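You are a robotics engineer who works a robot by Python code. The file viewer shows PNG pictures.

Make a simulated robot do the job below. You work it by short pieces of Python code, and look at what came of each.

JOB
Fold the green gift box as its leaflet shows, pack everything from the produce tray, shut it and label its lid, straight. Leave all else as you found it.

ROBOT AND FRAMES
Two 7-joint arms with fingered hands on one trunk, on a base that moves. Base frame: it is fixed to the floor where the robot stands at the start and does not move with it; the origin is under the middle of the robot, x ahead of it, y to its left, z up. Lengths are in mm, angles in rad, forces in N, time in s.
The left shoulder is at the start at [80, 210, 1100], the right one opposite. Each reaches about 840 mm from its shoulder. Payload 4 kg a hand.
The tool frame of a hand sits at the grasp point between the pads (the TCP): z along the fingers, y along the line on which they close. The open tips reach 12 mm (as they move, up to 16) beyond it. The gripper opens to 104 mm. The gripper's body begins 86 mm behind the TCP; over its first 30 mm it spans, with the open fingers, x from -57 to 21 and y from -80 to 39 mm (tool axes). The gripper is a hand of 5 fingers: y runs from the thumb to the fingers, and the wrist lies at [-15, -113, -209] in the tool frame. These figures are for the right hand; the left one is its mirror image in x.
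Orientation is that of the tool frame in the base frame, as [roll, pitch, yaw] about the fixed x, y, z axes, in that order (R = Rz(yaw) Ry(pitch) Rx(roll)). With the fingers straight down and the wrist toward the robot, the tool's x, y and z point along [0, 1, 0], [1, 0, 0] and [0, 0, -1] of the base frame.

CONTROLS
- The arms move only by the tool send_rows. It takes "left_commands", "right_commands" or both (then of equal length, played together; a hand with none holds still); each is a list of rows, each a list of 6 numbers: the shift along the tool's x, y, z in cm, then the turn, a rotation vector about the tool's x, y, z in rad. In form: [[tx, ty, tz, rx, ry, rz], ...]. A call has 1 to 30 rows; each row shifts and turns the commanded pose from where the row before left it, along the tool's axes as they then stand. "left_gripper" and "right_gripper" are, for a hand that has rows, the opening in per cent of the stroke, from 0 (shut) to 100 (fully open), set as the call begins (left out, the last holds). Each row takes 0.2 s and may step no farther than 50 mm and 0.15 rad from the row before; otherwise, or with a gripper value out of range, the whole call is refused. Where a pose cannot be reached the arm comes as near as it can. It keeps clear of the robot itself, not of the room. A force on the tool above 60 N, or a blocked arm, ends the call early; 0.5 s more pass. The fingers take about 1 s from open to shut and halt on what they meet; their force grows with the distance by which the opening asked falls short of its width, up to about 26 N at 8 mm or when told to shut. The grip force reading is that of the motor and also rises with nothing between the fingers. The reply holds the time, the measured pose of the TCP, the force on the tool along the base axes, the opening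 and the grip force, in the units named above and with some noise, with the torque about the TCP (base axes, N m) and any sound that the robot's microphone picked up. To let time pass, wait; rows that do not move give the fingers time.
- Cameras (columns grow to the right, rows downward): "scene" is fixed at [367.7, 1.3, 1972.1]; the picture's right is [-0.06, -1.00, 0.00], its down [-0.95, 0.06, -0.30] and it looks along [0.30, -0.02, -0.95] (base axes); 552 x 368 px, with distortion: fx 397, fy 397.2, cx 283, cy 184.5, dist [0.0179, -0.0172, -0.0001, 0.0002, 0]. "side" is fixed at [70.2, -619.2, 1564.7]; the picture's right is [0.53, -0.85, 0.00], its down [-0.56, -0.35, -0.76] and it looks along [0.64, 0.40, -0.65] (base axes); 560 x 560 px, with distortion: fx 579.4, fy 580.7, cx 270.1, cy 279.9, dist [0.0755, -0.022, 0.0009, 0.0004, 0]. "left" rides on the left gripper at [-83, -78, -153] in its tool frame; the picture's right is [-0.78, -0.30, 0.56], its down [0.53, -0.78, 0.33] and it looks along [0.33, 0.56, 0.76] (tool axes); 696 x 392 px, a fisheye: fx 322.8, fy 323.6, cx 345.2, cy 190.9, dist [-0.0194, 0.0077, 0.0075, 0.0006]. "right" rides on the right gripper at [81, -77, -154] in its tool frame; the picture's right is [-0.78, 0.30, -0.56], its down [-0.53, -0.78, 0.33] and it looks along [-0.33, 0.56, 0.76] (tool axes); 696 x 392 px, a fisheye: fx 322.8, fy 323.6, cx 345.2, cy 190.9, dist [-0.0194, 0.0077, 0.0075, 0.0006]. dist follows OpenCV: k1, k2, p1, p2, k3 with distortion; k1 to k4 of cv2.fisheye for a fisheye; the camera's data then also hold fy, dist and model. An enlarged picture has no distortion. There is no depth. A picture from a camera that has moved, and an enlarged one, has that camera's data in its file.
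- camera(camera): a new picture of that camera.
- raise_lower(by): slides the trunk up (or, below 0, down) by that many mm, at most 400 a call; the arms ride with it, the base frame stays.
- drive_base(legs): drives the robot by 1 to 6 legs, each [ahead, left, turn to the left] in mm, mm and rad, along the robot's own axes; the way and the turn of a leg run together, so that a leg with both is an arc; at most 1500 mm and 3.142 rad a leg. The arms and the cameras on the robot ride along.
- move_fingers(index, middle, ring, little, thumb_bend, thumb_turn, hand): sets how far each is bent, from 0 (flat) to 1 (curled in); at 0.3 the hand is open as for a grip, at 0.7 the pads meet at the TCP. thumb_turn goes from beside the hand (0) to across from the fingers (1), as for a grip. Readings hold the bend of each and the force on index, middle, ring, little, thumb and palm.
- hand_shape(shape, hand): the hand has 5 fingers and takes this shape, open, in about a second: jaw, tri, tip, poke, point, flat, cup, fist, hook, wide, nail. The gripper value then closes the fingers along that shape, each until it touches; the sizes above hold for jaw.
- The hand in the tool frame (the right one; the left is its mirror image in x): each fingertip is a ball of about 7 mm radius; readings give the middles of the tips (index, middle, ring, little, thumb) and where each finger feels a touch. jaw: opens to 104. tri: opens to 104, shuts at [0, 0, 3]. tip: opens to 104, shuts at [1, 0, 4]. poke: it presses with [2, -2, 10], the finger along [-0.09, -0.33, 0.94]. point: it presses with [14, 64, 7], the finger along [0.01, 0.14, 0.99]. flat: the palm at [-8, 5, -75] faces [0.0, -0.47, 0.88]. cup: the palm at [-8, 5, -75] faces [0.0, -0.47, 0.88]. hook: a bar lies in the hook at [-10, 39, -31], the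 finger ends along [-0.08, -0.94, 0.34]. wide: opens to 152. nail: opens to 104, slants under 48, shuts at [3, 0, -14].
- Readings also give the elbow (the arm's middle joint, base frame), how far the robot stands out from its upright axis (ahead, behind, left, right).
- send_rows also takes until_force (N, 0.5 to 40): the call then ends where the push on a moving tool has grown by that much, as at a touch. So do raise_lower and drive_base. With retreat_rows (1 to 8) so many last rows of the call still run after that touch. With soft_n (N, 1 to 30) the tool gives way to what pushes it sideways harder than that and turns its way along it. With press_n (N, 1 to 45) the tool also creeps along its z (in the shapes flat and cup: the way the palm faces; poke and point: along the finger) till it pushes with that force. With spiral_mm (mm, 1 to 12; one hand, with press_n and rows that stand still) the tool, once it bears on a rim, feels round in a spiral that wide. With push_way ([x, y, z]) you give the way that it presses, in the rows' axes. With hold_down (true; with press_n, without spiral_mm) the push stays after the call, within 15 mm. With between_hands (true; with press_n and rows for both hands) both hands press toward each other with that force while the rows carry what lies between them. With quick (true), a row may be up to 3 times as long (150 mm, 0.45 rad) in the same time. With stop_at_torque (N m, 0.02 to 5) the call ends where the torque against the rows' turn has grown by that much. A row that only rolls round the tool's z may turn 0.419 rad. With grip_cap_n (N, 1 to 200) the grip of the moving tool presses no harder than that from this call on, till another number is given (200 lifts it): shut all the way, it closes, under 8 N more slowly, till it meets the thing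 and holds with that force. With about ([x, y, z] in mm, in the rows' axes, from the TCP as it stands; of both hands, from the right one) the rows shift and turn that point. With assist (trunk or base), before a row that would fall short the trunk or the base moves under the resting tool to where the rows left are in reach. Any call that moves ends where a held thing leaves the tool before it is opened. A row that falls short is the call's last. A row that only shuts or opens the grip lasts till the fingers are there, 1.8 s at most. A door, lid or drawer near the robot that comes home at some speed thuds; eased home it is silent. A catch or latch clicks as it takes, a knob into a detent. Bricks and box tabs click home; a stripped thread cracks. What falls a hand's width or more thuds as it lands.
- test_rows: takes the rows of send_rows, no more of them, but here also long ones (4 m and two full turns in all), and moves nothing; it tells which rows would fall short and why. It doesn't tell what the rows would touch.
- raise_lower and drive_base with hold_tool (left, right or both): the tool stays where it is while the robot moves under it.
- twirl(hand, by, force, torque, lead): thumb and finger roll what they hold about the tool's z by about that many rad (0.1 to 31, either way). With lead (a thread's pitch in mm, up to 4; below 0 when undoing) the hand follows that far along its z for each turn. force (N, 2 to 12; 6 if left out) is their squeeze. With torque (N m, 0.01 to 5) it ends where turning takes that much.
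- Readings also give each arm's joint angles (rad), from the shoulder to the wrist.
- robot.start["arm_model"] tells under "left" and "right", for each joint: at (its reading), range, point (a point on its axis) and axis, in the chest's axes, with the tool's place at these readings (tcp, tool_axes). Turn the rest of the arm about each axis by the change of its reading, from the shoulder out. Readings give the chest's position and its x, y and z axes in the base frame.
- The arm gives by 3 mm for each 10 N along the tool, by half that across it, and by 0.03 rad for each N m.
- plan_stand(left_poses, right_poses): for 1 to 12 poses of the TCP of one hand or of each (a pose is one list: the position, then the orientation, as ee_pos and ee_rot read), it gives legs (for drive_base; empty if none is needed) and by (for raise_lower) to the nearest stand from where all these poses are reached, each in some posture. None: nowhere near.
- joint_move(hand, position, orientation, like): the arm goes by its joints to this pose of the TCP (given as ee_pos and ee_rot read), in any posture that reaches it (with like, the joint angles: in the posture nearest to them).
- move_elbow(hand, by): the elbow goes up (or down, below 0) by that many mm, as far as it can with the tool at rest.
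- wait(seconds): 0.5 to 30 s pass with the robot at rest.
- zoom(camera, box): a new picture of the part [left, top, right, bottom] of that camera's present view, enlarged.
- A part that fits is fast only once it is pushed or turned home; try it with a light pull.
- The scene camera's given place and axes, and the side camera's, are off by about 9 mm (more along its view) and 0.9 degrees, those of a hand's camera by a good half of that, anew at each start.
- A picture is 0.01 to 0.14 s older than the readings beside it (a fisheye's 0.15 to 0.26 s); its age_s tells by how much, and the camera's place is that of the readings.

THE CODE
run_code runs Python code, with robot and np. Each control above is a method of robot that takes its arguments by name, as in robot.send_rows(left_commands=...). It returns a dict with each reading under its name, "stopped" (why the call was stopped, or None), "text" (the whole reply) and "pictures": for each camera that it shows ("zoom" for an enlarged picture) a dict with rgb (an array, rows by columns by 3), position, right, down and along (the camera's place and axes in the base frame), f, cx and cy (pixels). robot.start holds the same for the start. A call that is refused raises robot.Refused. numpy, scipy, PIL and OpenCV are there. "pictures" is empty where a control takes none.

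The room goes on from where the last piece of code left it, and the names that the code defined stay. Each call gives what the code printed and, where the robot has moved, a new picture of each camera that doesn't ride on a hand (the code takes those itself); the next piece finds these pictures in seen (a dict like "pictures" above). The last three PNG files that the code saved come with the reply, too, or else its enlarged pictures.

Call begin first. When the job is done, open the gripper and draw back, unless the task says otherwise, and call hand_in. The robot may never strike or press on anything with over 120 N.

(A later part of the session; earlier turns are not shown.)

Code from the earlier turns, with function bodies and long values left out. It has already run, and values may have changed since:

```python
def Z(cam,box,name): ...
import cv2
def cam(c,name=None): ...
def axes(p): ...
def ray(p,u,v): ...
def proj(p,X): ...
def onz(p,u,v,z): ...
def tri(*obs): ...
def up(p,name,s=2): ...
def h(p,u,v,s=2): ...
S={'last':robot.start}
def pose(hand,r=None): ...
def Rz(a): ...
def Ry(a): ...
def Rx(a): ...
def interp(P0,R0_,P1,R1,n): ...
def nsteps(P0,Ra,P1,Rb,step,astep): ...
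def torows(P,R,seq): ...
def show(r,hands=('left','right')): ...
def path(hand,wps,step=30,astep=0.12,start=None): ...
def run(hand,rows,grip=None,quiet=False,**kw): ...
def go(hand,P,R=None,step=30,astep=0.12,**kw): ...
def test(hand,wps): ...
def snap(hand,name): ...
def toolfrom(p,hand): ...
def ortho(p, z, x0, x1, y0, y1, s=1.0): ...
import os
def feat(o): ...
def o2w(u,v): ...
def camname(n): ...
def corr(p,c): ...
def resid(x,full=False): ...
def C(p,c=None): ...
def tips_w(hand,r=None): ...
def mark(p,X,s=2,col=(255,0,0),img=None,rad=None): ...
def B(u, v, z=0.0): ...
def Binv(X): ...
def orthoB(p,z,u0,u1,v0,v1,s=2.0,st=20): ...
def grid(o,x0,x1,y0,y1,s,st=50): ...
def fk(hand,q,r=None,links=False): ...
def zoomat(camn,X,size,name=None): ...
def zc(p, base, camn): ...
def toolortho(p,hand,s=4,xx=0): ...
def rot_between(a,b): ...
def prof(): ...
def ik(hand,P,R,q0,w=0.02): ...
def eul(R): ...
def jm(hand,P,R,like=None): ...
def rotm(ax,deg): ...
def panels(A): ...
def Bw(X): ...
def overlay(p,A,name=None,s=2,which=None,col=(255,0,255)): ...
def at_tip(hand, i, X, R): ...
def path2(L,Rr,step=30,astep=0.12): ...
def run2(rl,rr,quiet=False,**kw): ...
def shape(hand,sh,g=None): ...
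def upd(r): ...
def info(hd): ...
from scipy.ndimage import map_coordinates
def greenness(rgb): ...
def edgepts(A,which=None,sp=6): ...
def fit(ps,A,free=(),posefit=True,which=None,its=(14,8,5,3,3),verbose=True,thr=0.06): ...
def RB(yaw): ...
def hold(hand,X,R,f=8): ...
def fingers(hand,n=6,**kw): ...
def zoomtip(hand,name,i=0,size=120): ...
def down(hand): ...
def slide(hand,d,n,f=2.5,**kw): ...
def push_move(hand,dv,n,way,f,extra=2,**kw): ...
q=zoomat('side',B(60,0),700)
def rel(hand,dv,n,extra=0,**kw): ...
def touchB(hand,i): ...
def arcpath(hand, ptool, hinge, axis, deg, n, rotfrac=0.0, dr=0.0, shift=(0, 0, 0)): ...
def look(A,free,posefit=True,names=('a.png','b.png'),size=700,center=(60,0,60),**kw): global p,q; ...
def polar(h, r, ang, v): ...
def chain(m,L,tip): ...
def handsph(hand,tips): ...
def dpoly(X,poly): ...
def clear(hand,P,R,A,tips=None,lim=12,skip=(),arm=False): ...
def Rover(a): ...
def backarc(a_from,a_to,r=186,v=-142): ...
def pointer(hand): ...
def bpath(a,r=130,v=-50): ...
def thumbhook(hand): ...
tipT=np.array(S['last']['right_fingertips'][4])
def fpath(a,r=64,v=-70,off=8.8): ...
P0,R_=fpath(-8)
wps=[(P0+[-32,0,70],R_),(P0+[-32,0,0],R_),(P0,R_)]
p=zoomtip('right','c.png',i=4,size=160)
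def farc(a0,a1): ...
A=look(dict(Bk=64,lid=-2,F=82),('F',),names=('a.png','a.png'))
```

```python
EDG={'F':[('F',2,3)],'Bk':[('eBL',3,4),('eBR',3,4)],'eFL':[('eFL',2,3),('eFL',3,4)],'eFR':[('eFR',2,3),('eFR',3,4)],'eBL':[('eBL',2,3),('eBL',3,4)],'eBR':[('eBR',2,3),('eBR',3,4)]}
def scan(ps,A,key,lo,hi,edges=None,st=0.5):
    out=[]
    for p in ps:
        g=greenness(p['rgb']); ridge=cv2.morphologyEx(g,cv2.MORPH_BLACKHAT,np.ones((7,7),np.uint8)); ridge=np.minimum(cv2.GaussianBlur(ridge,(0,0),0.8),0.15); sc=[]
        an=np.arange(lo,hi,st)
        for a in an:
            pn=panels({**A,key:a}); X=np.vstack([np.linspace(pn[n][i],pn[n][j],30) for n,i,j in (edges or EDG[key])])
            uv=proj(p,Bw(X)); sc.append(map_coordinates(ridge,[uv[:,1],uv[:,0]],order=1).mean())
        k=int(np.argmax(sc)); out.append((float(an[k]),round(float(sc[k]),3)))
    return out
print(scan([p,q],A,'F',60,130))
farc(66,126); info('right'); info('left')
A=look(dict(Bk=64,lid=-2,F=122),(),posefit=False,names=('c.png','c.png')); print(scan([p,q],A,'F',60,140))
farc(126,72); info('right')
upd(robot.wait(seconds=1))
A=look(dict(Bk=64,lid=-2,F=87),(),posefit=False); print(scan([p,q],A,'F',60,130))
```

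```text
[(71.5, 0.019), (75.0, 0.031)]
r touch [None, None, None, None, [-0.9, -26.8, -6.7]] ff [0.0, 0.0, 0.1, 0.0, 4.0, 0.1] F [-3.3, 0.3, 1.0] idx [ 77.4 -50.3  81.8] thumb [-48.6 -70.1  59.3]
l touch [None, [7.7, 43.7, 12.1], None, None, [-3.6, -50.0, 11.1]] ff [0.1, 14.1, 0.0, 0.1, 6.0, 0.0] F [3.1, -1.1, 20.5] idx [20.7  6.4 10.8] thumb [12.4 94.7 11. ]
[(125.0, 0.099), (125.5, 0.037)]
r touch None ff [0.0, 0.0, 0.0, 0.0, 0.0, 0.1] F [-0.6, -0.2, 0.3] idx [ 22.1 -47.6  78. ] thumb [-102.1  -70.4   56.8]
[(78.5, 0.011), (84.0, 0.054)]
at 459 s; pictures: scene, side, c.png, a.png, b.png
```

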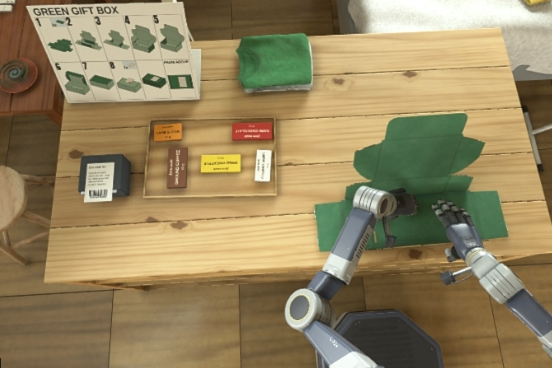

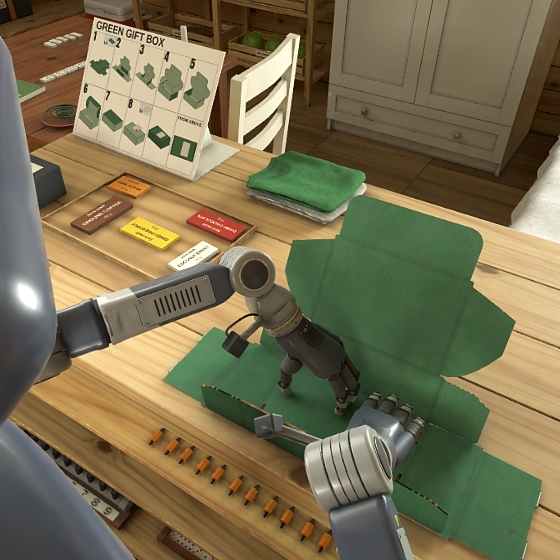

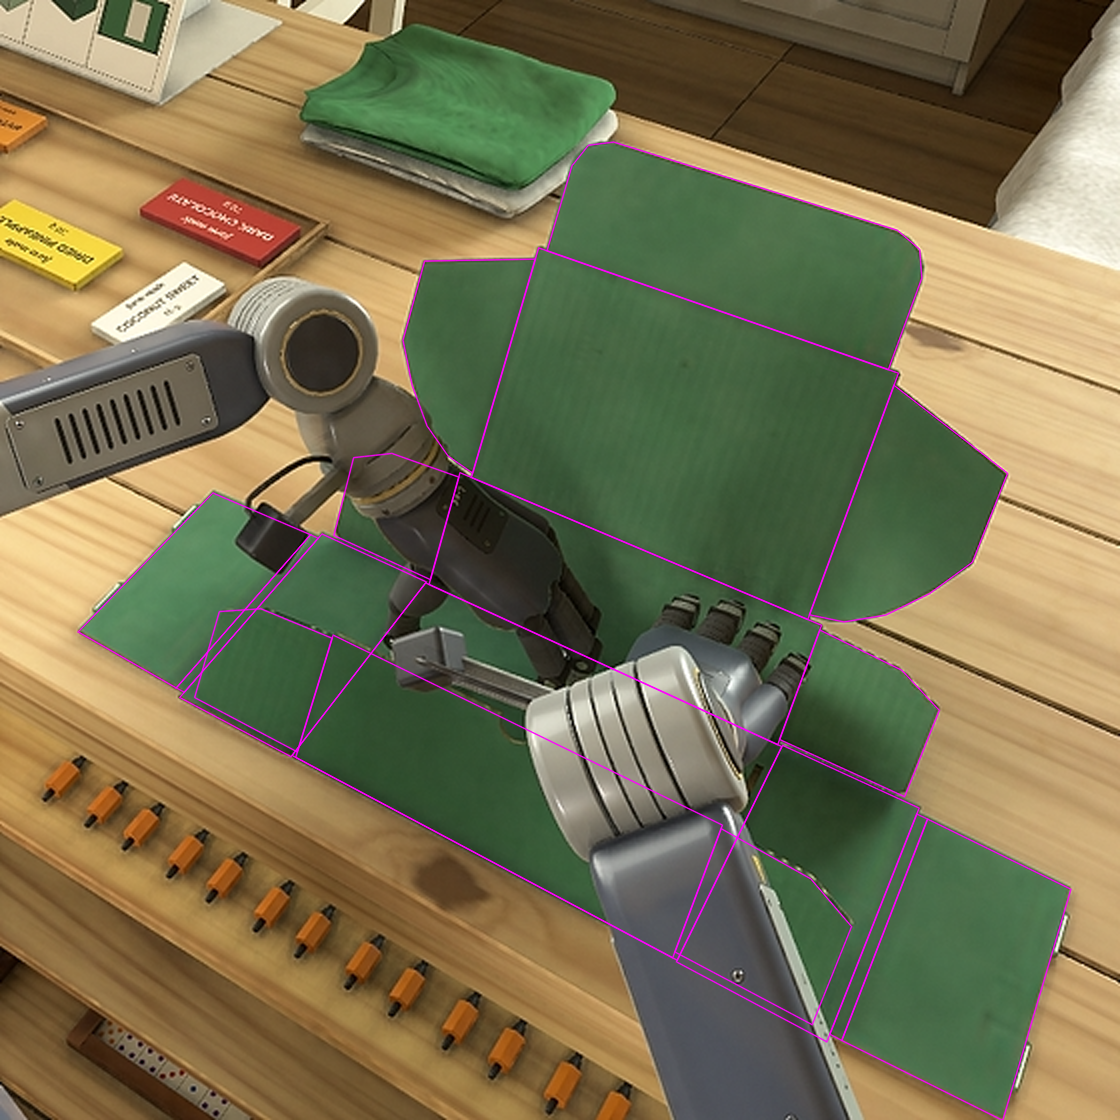

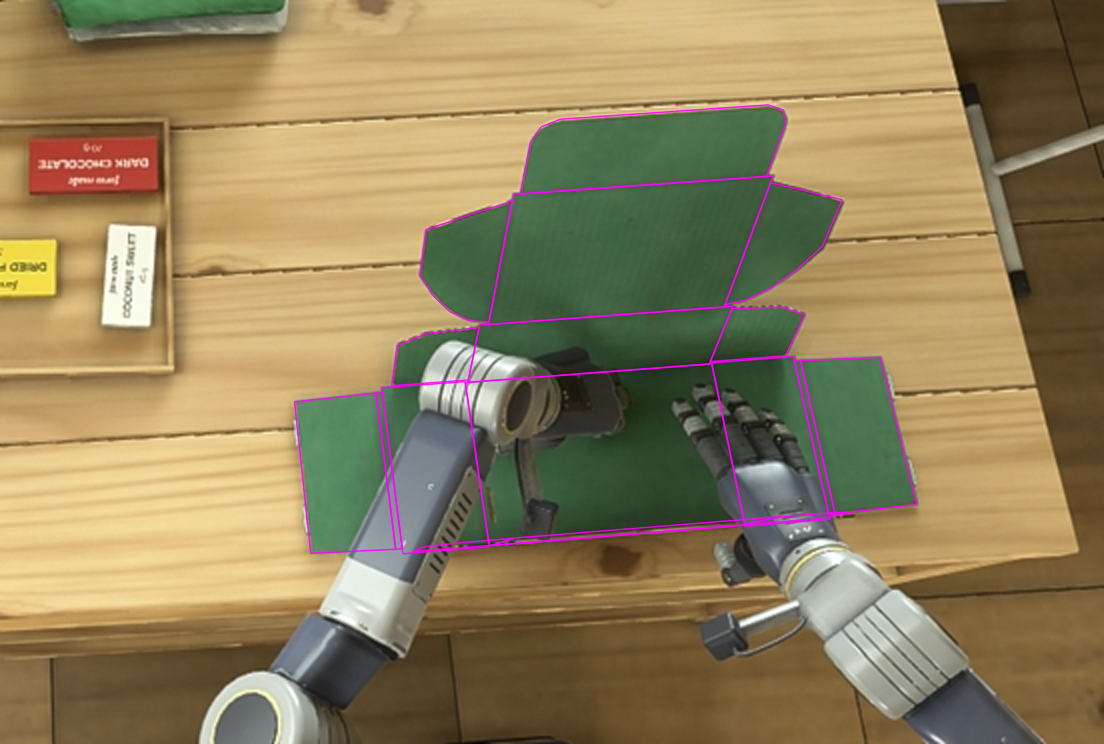

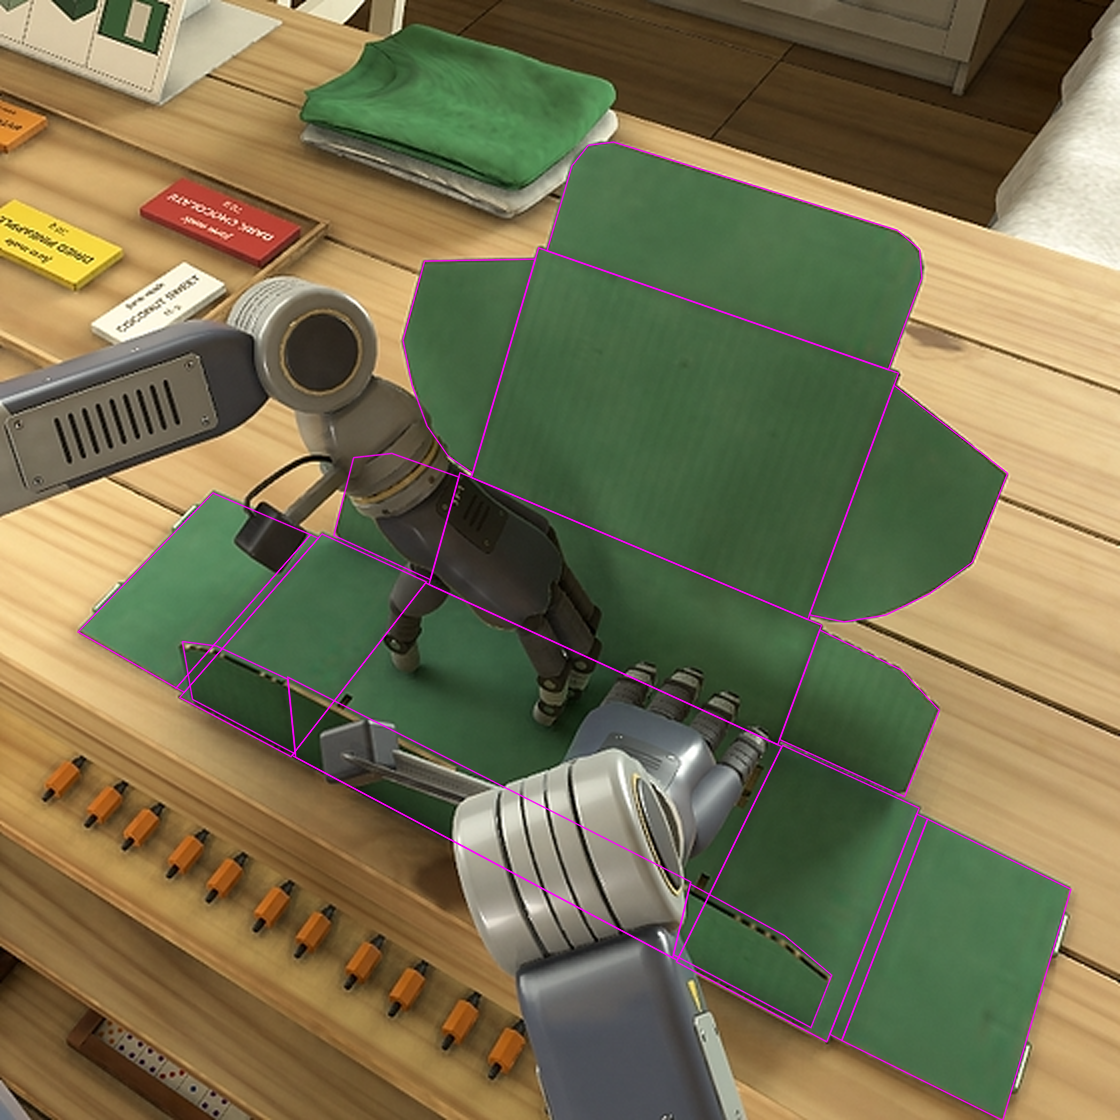

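```python
farc(72,131); info('right')
A=look(dict(Bk=64,lid=-2,F=129),(),posefit=False,names=('c.png','c.png')); print(scan([p,q],A,'F',60,140))
farc(131,72); info('right')
P,R=pose('right'); go('right',P+[-10,0,50],R,quiet=True); go('right',B(-60,-250,190),RB(25),quiet=True)
A=look(dict(Bk=64,lid=-2,F=88),()); print(scan([p,q],A,'F',60,130))
os.remove('c.png')
```

```text
r touch [None, None, None, None, [-0.6, -26.1, -5.7]] ff [0.0, 0.0, 0.0, 0.1, 4.2, 0.0] F [-3.5, -0.1, 0.2] idx [ 80.2 -47.8  78.8] thumb [-44.8 -68.   57.1]
[(129.0, 0.092), (130.0, 0.039)]
r touch None ff [0.0, 0.0, 0.0, 0.1, 0.0, 0.0] F [0.0, -0.2, 0.6] idx [ 21.8 -49.   82.2] thumb [-101.8  -70.7   61. ]
box [ 573.3 -422.5] 0.41 {} n [391, 352] med 0.45
[(90.0, 0.131), (90.5, 0.137)]
at 469 s; pictures: scene, side, a.png, b.png
```

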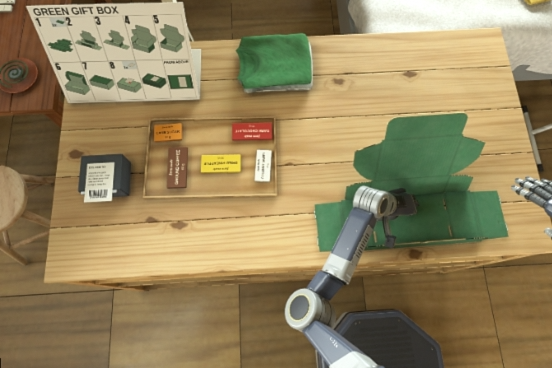

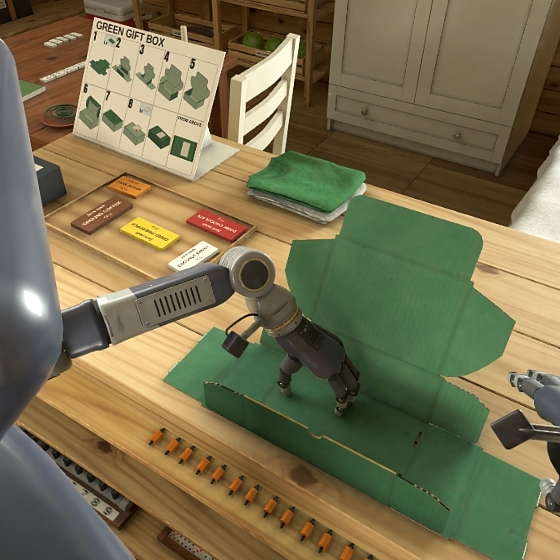

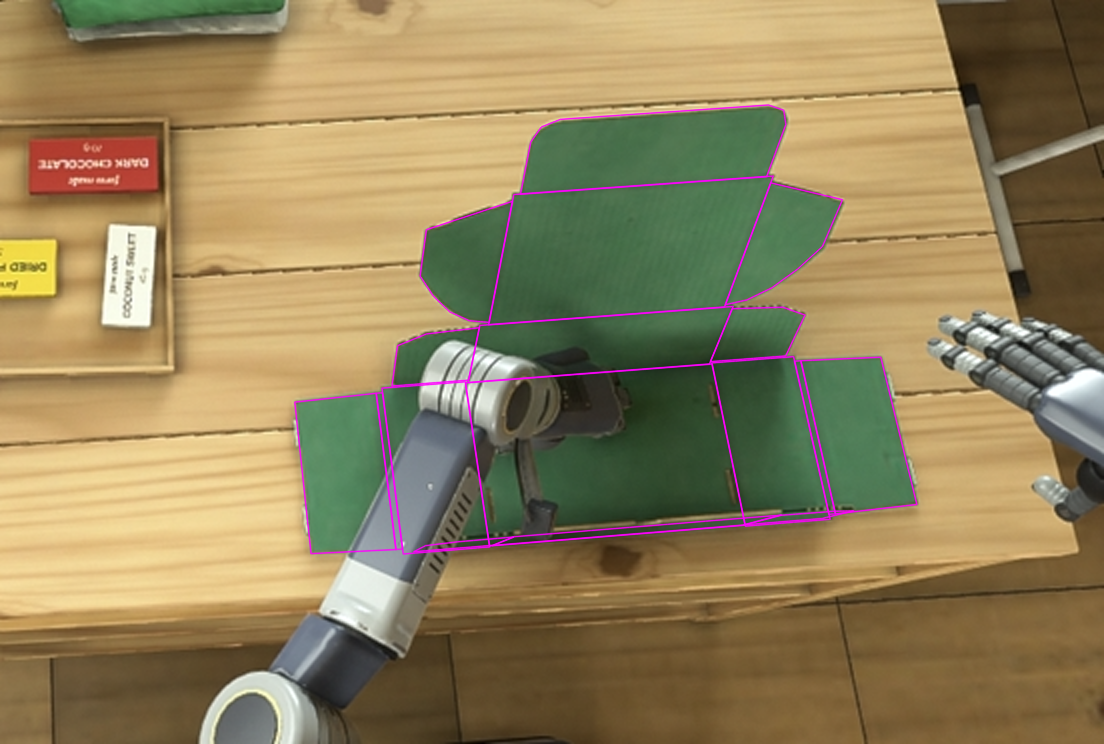

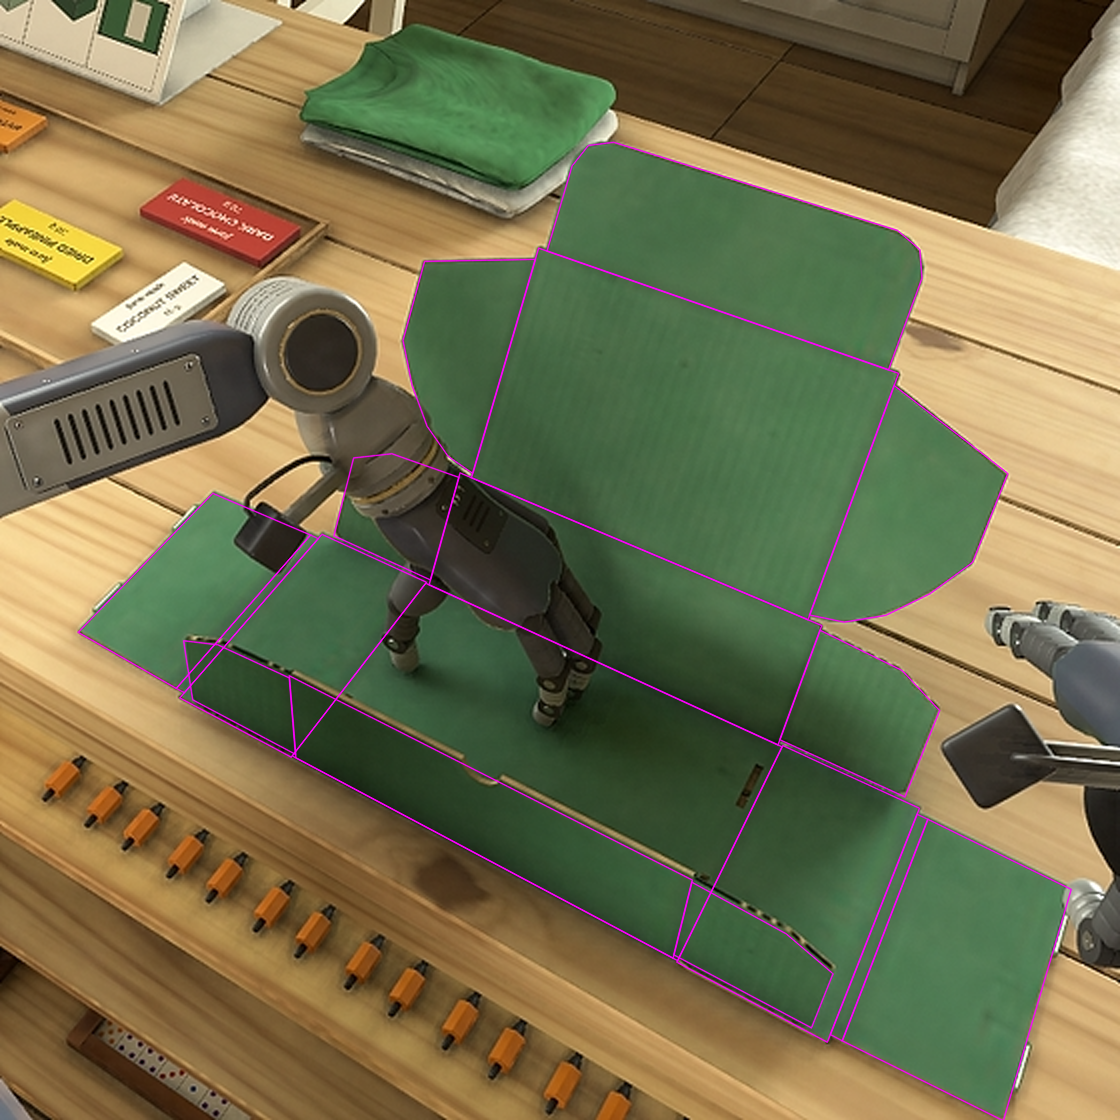

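```python
ST=dict(F=90,Bk=64,lid=-1)
Rl=RB(-85)@Rx(0.3)
for a in (90,100): print(clear('left',B(-18,50,13),Rl,{**ST,'Bk':a,'lid':5},skip=('base',),lim=15,arm=True))
P,R=pose('left'); go('left',P+[0,0,15],R,quiet=True)
hold('left',B(-18,50,2),Rl,f=15)
pointer('right'); tipI=np.array(S['last']['right_fingertips'][0])
Rr=RB(88)@Rx(-5)
def bpath(a,r=165,v=-148): return (polar(0,r,a,v)-Rr@tipI,Rr)
for a in (52,62,80,95): print(a,clear('right',*bpath(a),{**ST,'Bk':max(64,a+2.5)},arm=True))
wps=[bpath(80,v=-230),bpath(53,v=-230),bpath(53)]
test('right',wps+[bpath(70),bpath(95)]);
```

```text
{'index3-table': 2, 'middle3-table': 2, 'ring3-table': 5, 'thumb3-table': 3}
{'palm-lid': 11, 'flange-lid': 12, 'palm-wL': 13, 'flange-wL': 0, 'forearm-wL': 3, 'index3-table': 2, 'middle3-table': 2, 'ring3-table': 5, 'thumb3-table': 3}
l touch [[-10.4, 46.6, 12.5], [9.6, 43.3, 11.6], None, None, [-3.9, -51.3, 10.5]] ff [0.8, 10.1, 0.0, 0.0, 4.1, 0.0] F [-1.5, 1.5, 15.4] idx [-21.4   7.   10.6] thumb [-22.   95.3  10.5]
0 [[12.5, 97.0, -25.9], [-8.4, -7.0, -56.5], [-24.3, -9.6, -62.8], [-37.1, -10.6, -66.8], [18.6, 31.0, -27.5]] [0.0, 1.0, 1.0, 1.0, 0.98, 0.87]
52 {'index1-wR': 6, 'index2-wR': 7, 'IK': 26}
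62 {'index1-wR': 0, 'index2-wR': -7, 'index3-wR': -7, 'IK': 16}
80 {'index1-wR': -9, 'index2-wR': -9, 'index3-wR': -6}
95 {'index1-wR': -2, 'index2-wR': -2, 'index3-wR': -3}
right hand would fall short: row 2, 3, 4, 5 (row 2: joint 4 at its end (1 is at the shoulder); short by 10.0 mm and 0.052 rad; another posture of the arm reaches the last pose; with assist the robot looks for a place from which the rows are in reach)
right fingertips at the last pose, as now bent (base frame): [[636.0, -570.0, 986.0], [654.0, -677.0, 1009.0], [670.0, -681.0, 1014.0], [682.0, -682.0, 1018.0], [628.0, -636.0, 982.0]]
at 481 s; pictures: scene, side
```

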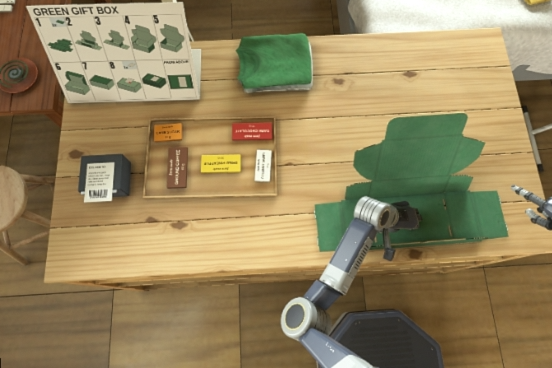

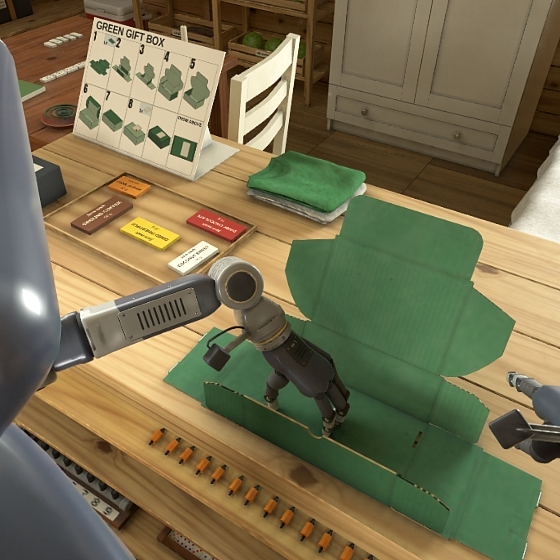

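```python
P,R=pose('left'); go('left',P+[-10,0,100],R,quiet=True)
r=upd(robot.drive_base(legs=[[45,0,0]])); r=upd(robot.raise_lower(by=-30)); print(r['robot x, y, heading'],r['chest position'])
go('left',B(-18,50,110),Rl,quiet=True)
hold('left',B(-18,50,2),Rl,f=15)
Rr=RB(88)@Rx(-12)
def bpath(a,r=165,v=-152): return (polar(0,r,a,v)-Rr@tipI,Rr)
wps=[bpath(80,v=-230),bpath(53,v=-230),bpath(53)]
t=test('right',wps+[bpath(70),bpath(95)])
if 'every row' in t['text']:
    run('right',path('right',wps),quiet=True); info('right')
    def barc(a0,a1):
        n=max(1,int(abs(a1-a0)/3)); return run('right',path('right',[bpath(a) for a in np.linspace(a0,a1,n+1)[1:]],step=10),quiet=True)
    barc(53,93); info('right')
    A=look({**ST,'Bk':92,'lid':6},('Bk','lid','wR'),names=('c.png','c.png'))
    barc(93,60); info('right')
    A=look({**ST,'Bk':78,'lid':0},('Bk','lid'))
```

```text
[103.7, -418.8, -0.007] [108.3, -416.9, 1177.5]
l touch [[-9.5, 46.9, 10.8], [8.2, 42.7, 11.2], None, None, [-4.0, -50.6, 10.7]] ff [2.6, 7.5, 0.0, 0.0, 5.1, 0.1] F [-0.9, 0.6, 15.4] idx [-17.7   4.5  10.3] thumb [-19.9  91.8  11.7]
right hand would fall short: row 3, 4 (row 3: joint 4 at its end (1 is at the shoulder); short by 56.0 mm and 0.0 rad; another posture of the arm reaches the last pose; with assist the robot looks for a place from which the rows are in reach)
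right fingertips at the last pose, as now bent (base frame): [[637.0, -575.0, 986.0], [655.0, -684.0, 996.0], [671.0, -688.0, 1001.0], [683.0, -690.0, 1005.0], [629.0, -640.0, 974.0]]
at 492 s; pictures: scene, side
```

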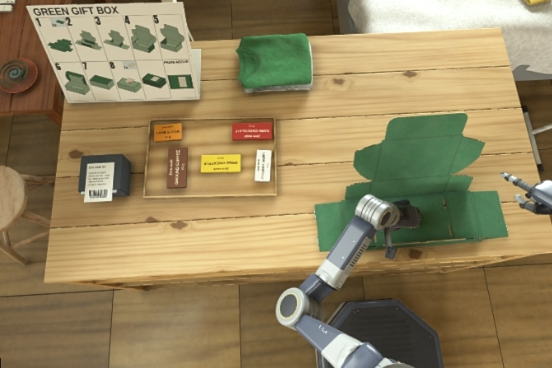

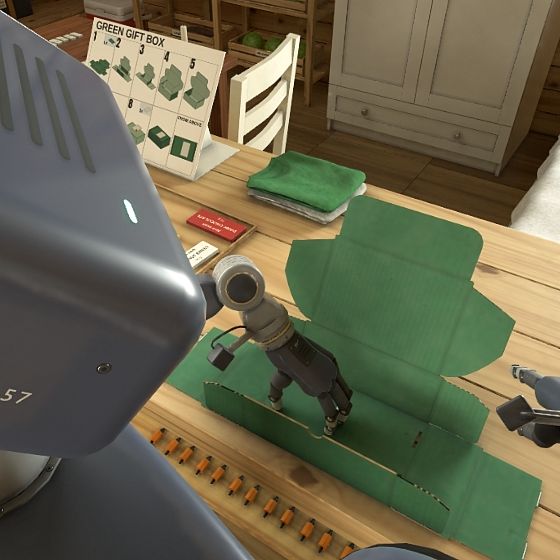

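```python
shape('right','jaw',100)
fingers('right',index=0.2,middle=0.6,ring=0,little=0,thumb_bend=0.3,thumb_turn=0)
tipM=np.array(S['last']['right_fingertips'][1])
def bpath(a,r=186,v=-142): return (polar(0,r,a,v)-Rover(a)@tipM,Rover(a))
wps=[bpath(75,r=270,v=-200),bpath(55,r=250,v=-150),bpath(55)]
for w in wps: print(clear('right',*w,ST,arm=True))
t=test('right',wps+[bpath(70),bpath(95)])
def barc(a0,a1):
    n=max(1,int(abs(a1-a0)/3)); return run('right',path('right',[bpath(a) for a in np.linspace(a0,a1,n+1)[1:]],step=10),quiet=True)
if 'every row' in t['text']:
    run('right',path('right',wps),quiet=True); info('right')
    barc(55,95); info('right')
    A=look({**ST,'Bk':92,'lid':8},('Bk','lid','wR'),names=('c.png','c.png'))
    barc(95,58); info('right')
    A=look({**ST,'Bk':74,'lid':0},('Bk','lid'))
```

```text
2 [[8.5, 72.9, -3.8], [-11.1, 20.1, 4.8], [-33.1, 97.7, -23.5], [-53.5, 75.6, -37.5], [107.9, -28.8, -80.5]] [0.2, 0.6, 0.0, 0.01, 0.29, 0.01]
{}
{}
{'index1-lid': 9, 'index1-tuck': 2, 'index2-tuck': 8}
every row is in reach
right fingertips at the last pose, as now bent (base frame): [[668.0, -522.0, 1025.0], [634.0, -564.0, 1006.0], [705.0, -548.0, 1050.0], [695.0, -577.0, 1058.0], [519.0, -492.0, 1079.0]]
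r touch None ff [0.0, 0.2, 0.0, 0.0, 0.1, 0.1] F [0.7, -0.3, -0.3] idx [ 219.1 -104.6  172.2] thumb [ 72.5 -63.3 226.2]
r touch [None, [-7.9, 16.0, 3.0], None, None, None] ff [0.0, 0.4, 0.1, 0.0, 0.1, 0.0] F [0.5, 0.0, -0.3] idx [ 93.6 -98.9 206.6] thumb [-56.1 -69.4 259.7]
box [ 573.6 -422.6] 0.4 {'Bk': 96.9, 'lid': 1.0, 'wR': 0.1} n [315, 322] med 0.44
r touch None ff [0.1, 0.1, 0.0, 0.0, 0.1, 0.1] F [1.1, 0.1, -0.2] idx [ 213.  -103.8  177.7] thumb [ 66.7 -62.3 232.4]
box [ 573.6 -422.6] 0.37 {'Bk': 79.0, 'lid': 1.6} n [340, 343] med 0.42
at 511 s; pictures: scene, side, c.png, a.png, b.png
```

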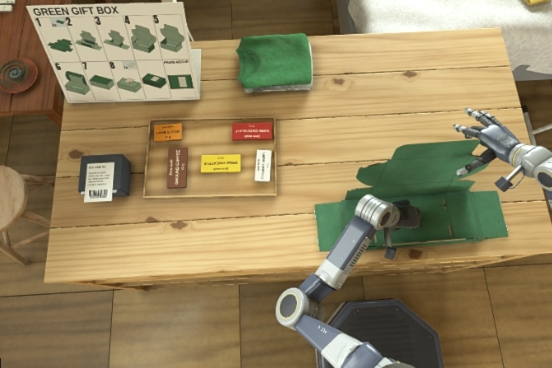

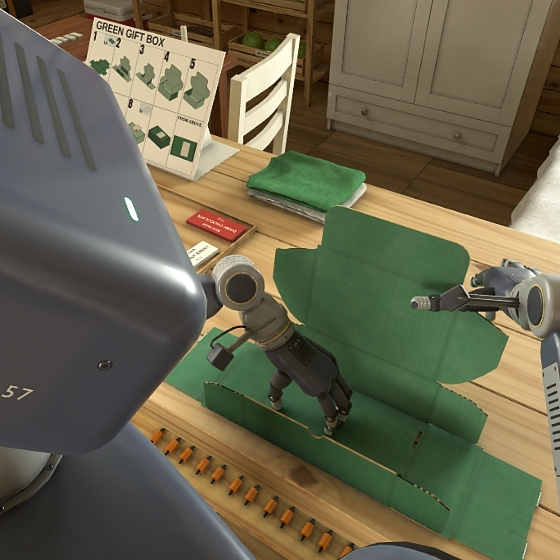

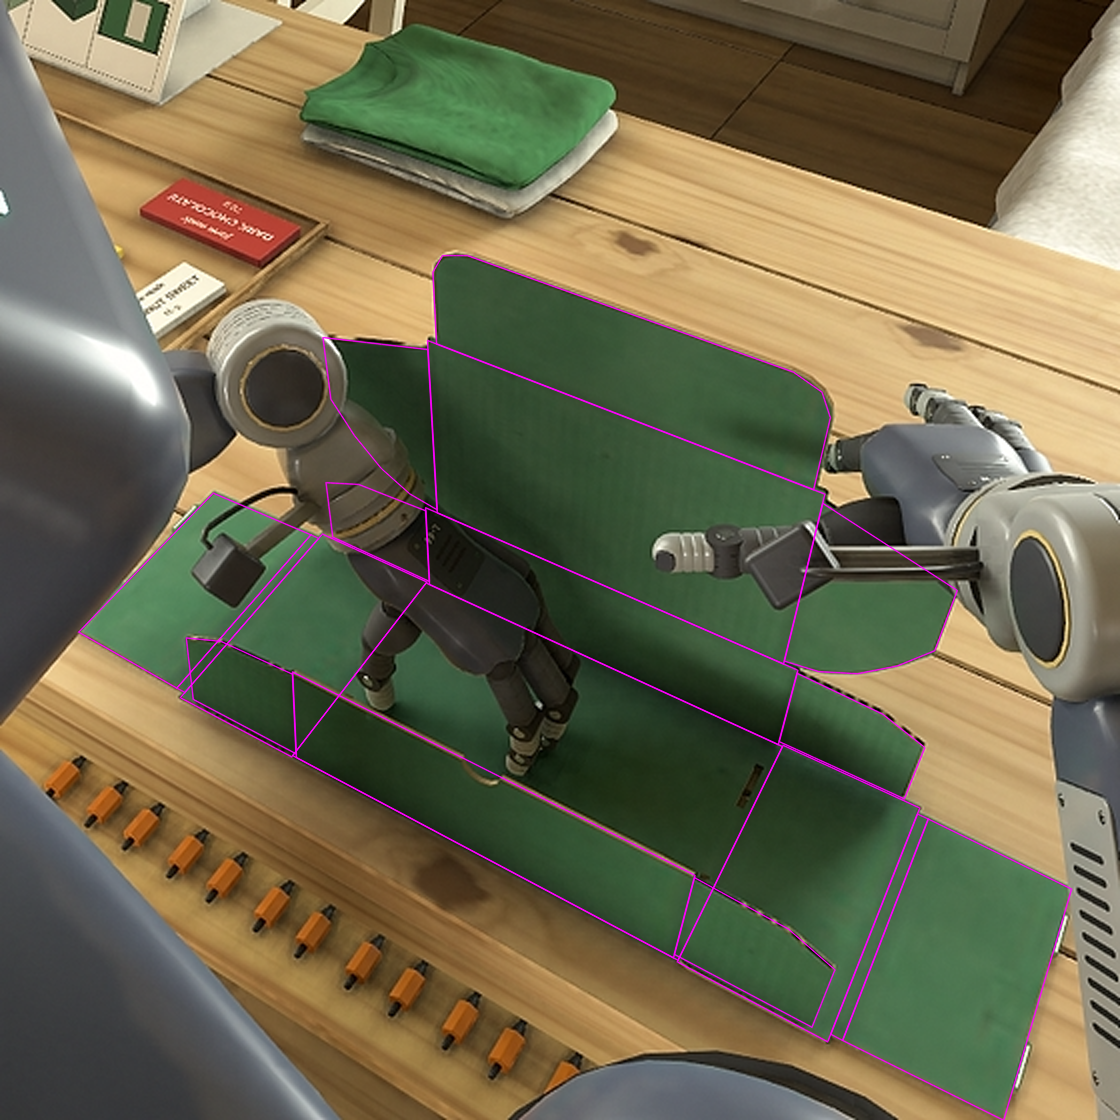

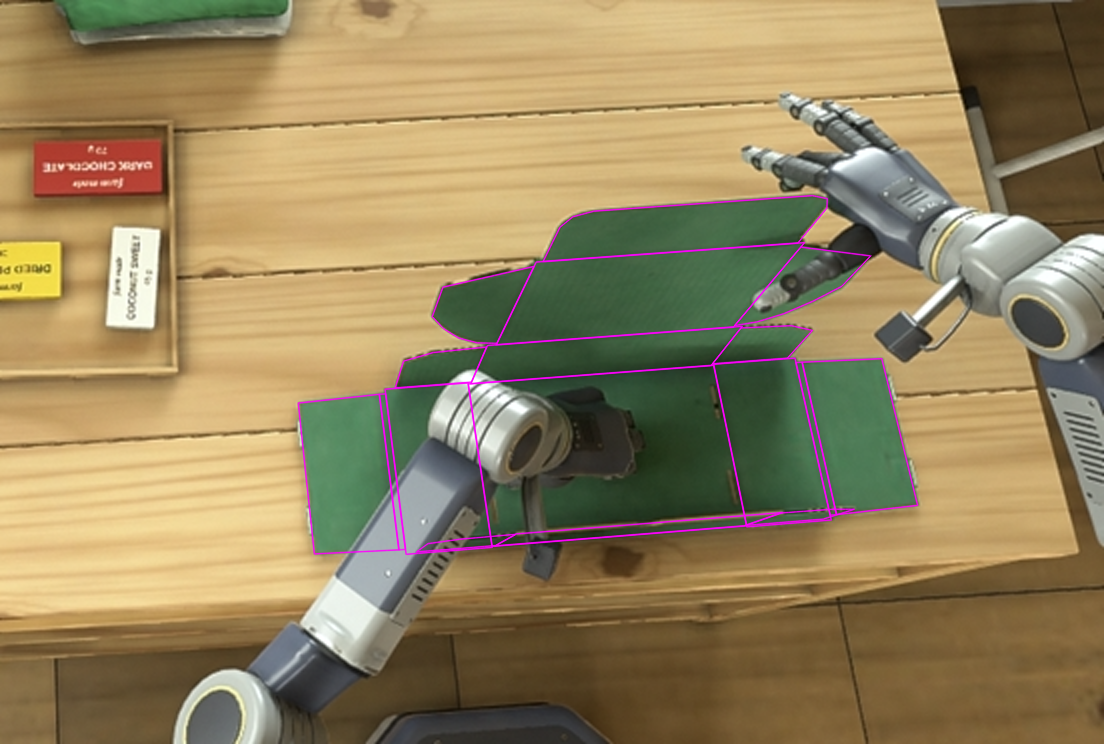

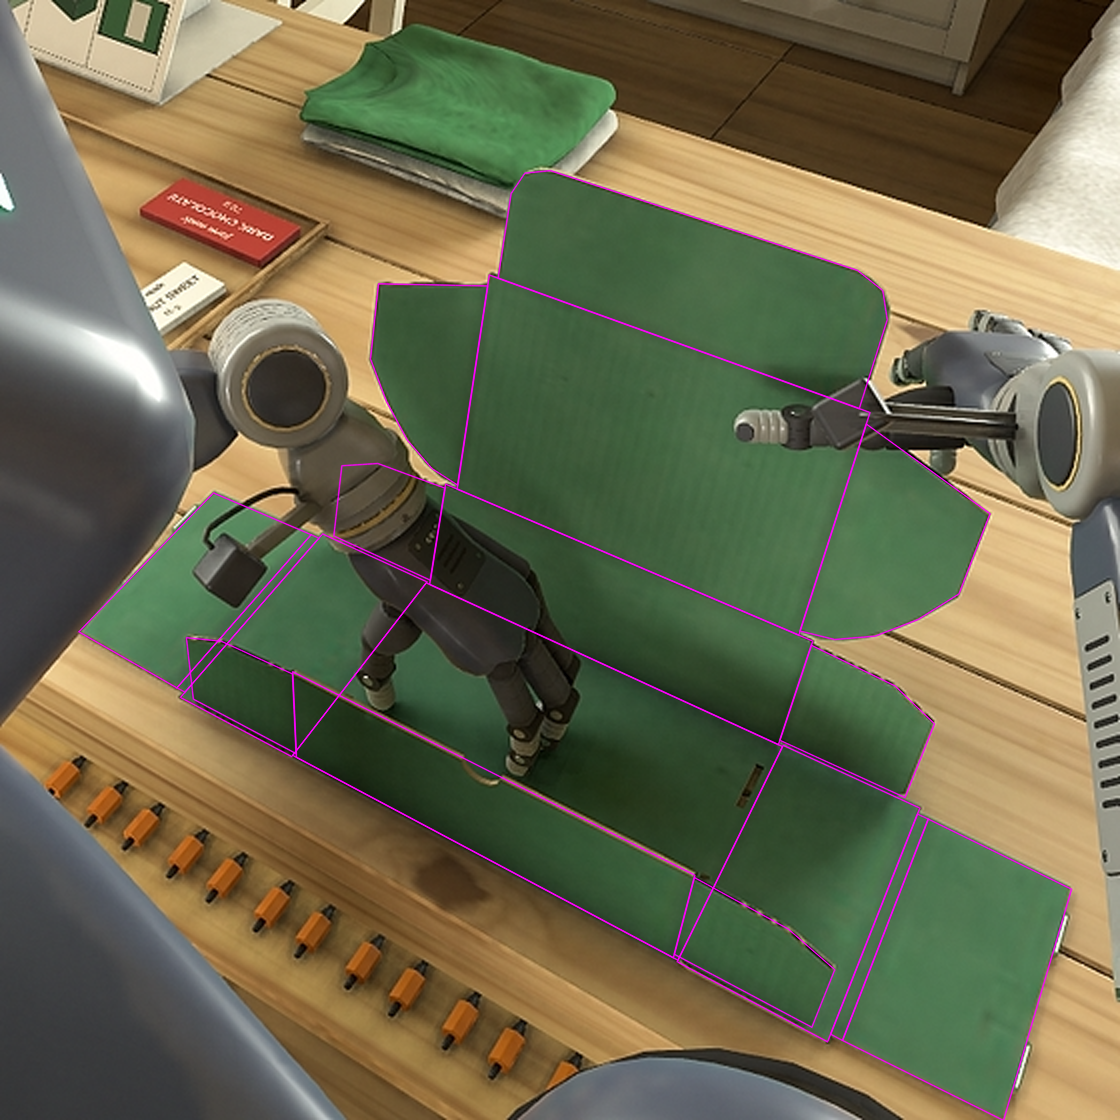

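```python
ST['Bk']=79
P,R=pose('left'); go('left',P+[0,0,100],R,quiet=True)
Rl=RB(-25)@Rx(0.3)
print(clear('left',B(-10,243,13),Rl,{**ST,'Bk':108},skip=('iL','sL','rL'),lim=15,arm=True))
go('left',B(-20,243,113),Rl,quiet=True)
hold('left',B(-10,243,2),Rl,f=10)
barc(58,104); info('right')
A=look({**ST,'Bk':105,'lid':2},('Bk','lid'),names=('c.png','c.png'))
barc(104,70); info('right')
A=look({**ST,'Bk':85,'lid':1},('Bk','lid'),names=('a.png','a.png')); os.remove('c.png')
```

```text
{'index3-table': 2, 'middle3-table': 1, 'ring3-table': 5, 'thumb3-table': 2}
l touch [[-10.2, 47.3, 10.4], [6.8, 42.6, 11.6], None, None, [-4.4, -50.0, 10.9]] ff [0.7, 6.2, 0.0, 0.0, 2.5, 0.0] F [-0.1, -1.5, 8.7] idx [ 28.2 219.7  10.8] thumb [-50.1 262.4  11.4]
r touch [None, [-7.8, 14.1, 4.8], None, None, None] ff [0.0, 0.5, 0.1, 0.1, 0.1, 0.1] F [0.8, -0.2, -0.3] idx [ 57.5 -94.9 202.8] thumb [-94.7 -85.5 256.2]
box [ 573.8 -422.6] 0.46 {'Bk': 102.9, 'lid': 6.0} n [533, 315] med 0.44
r touch None ff [0.1, 0.0, 0.0, 0.1, 0.0, 0.0] F [0.7, -0.5, -0.1] idx [ 176.  -102.   196.2] thumb [ 29.4 -61.  250.5]
box [ 573.5 -422.8] 0.34 {'Bk': 79.1, 'lid': 1.5} n [324, 351] med 0.43
at 529 s; pictures: scene, side, a.png
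```

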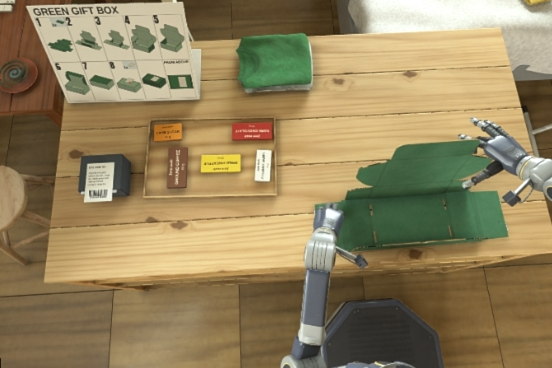

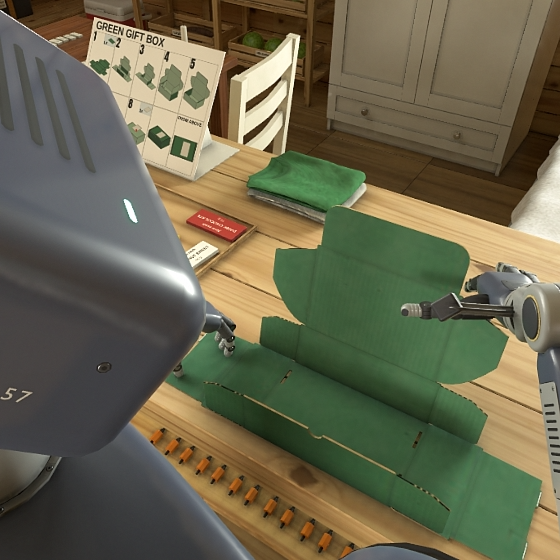

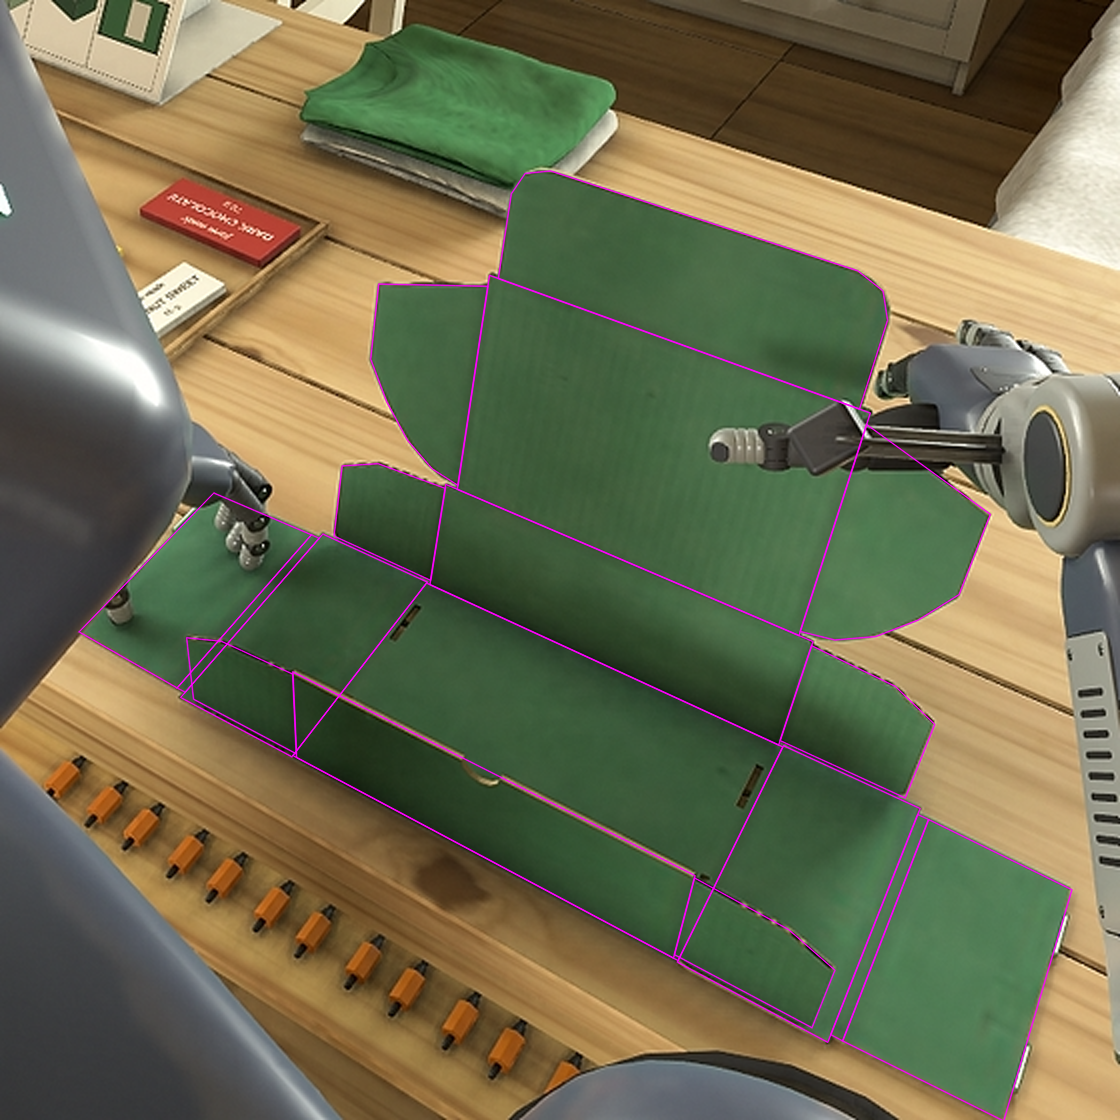

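```python
barc(70,123); info('right')
A=look({**ST,'Bk':118,'lid':10},('Bk','lid'),names=('c.png','c.png'))
barc(123,74); info('right')
A=look({**ST,'Bk':84,'lid':1},('Bk','lid'),names=('a.png','a.png')); os.remove('c.png')
```

```text
r touch [None, [-7.9, 24.0, 10.9], None, None, None] ff [0.1, 0.7, 0.0, 0.0, 0.1, 0.0] F [0.0, -0.3, 0.2] idx [ -9.8 -91.2 176.3] thumb [-158.3 -125.5  229.8]
box [ 573.8 -422.2] 0.23 {'Bk': 116.7, 'lid': 11.2} n [333, 379] med 0.63
r touch None ff [0.1, 0.1, 0.0, 0.0, 0.0, 0.0] F [0.3, -1.2, 0.4] idx [ 165.5 -104.1  196.6] thumb [ 18.9 -63.7 251.1]
box [ 573.4 -422.8] 0.29 {'Bk': 85.0, 'lid': 1.5} n [333, 341] med 0.47
at 539 s; pictures: scene, side, a.png
```

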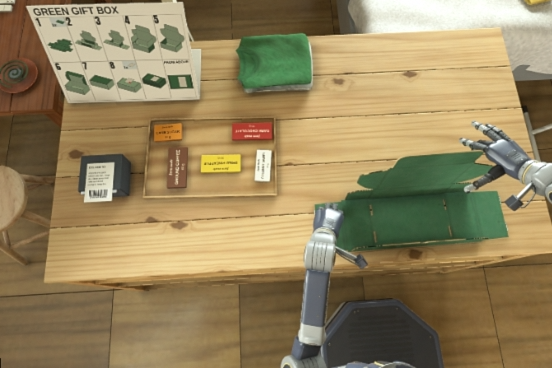

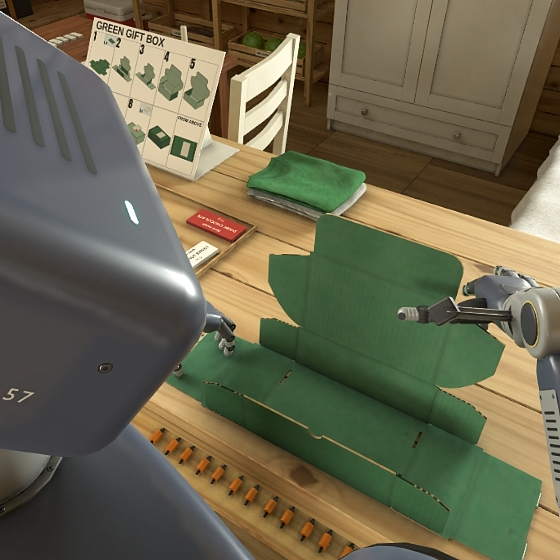

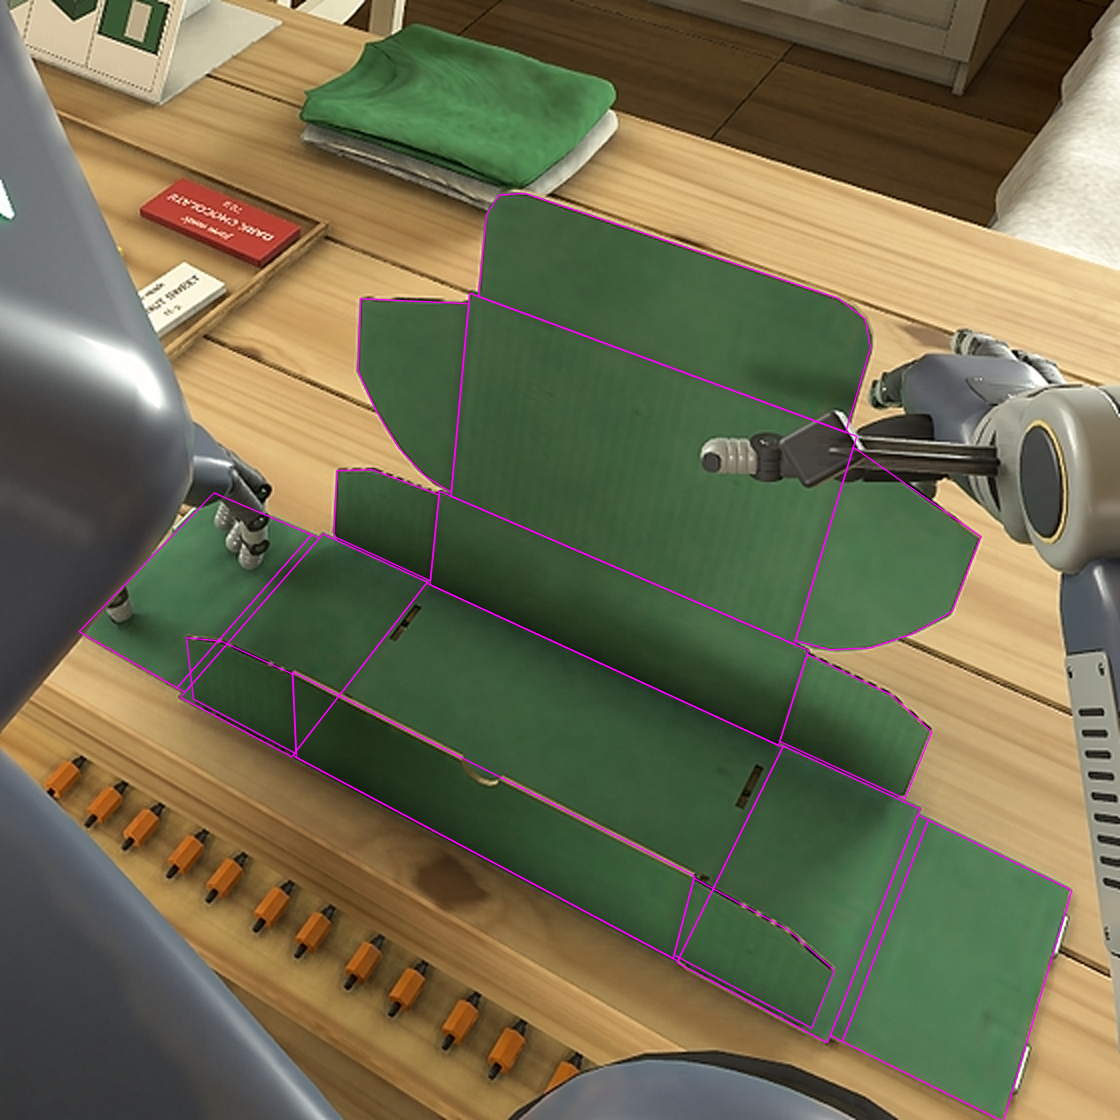

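```python
barc(74,125.3); info('right'); upd(robot.wait(seconds=1.5))
barc(125.3,74); info('right')
run('right',path('right',[bpath(70,r=260,v=-170),(B(0,-300,260),RB(40))]),quiet=True)
A=look({**ST,'Bk':87,'lid':1},('Bk','lid'))
ST.update(Bk=A['Bk'],lid=A['lid'])
```

```text
r touch [None, [-9.4, 23.4, 12.9], None, None, None] ff [0.1, 0.9, 0.1, 0.1, 0.0, 0.0] F [0.9, 0.3, 0.7] idx [-19.4 -87.2 174.6] thumb [-167.  -126.6  227.3]
r touch None ff [0.0, 0.1, 0.1, 0.1, 0.1, 0.0] F [0.2, -0.2, 0.0] idx [ 165.5 -102.   196.6] thumb [ 19.  -61.2 251.4]
box [ 572.7 -422.9] 0.13 {'Bk': 92.8, 'lid': 1.5} n [324, 355] med 0.44
at 551 s; pictures: scene, side, a.png, b.png
```

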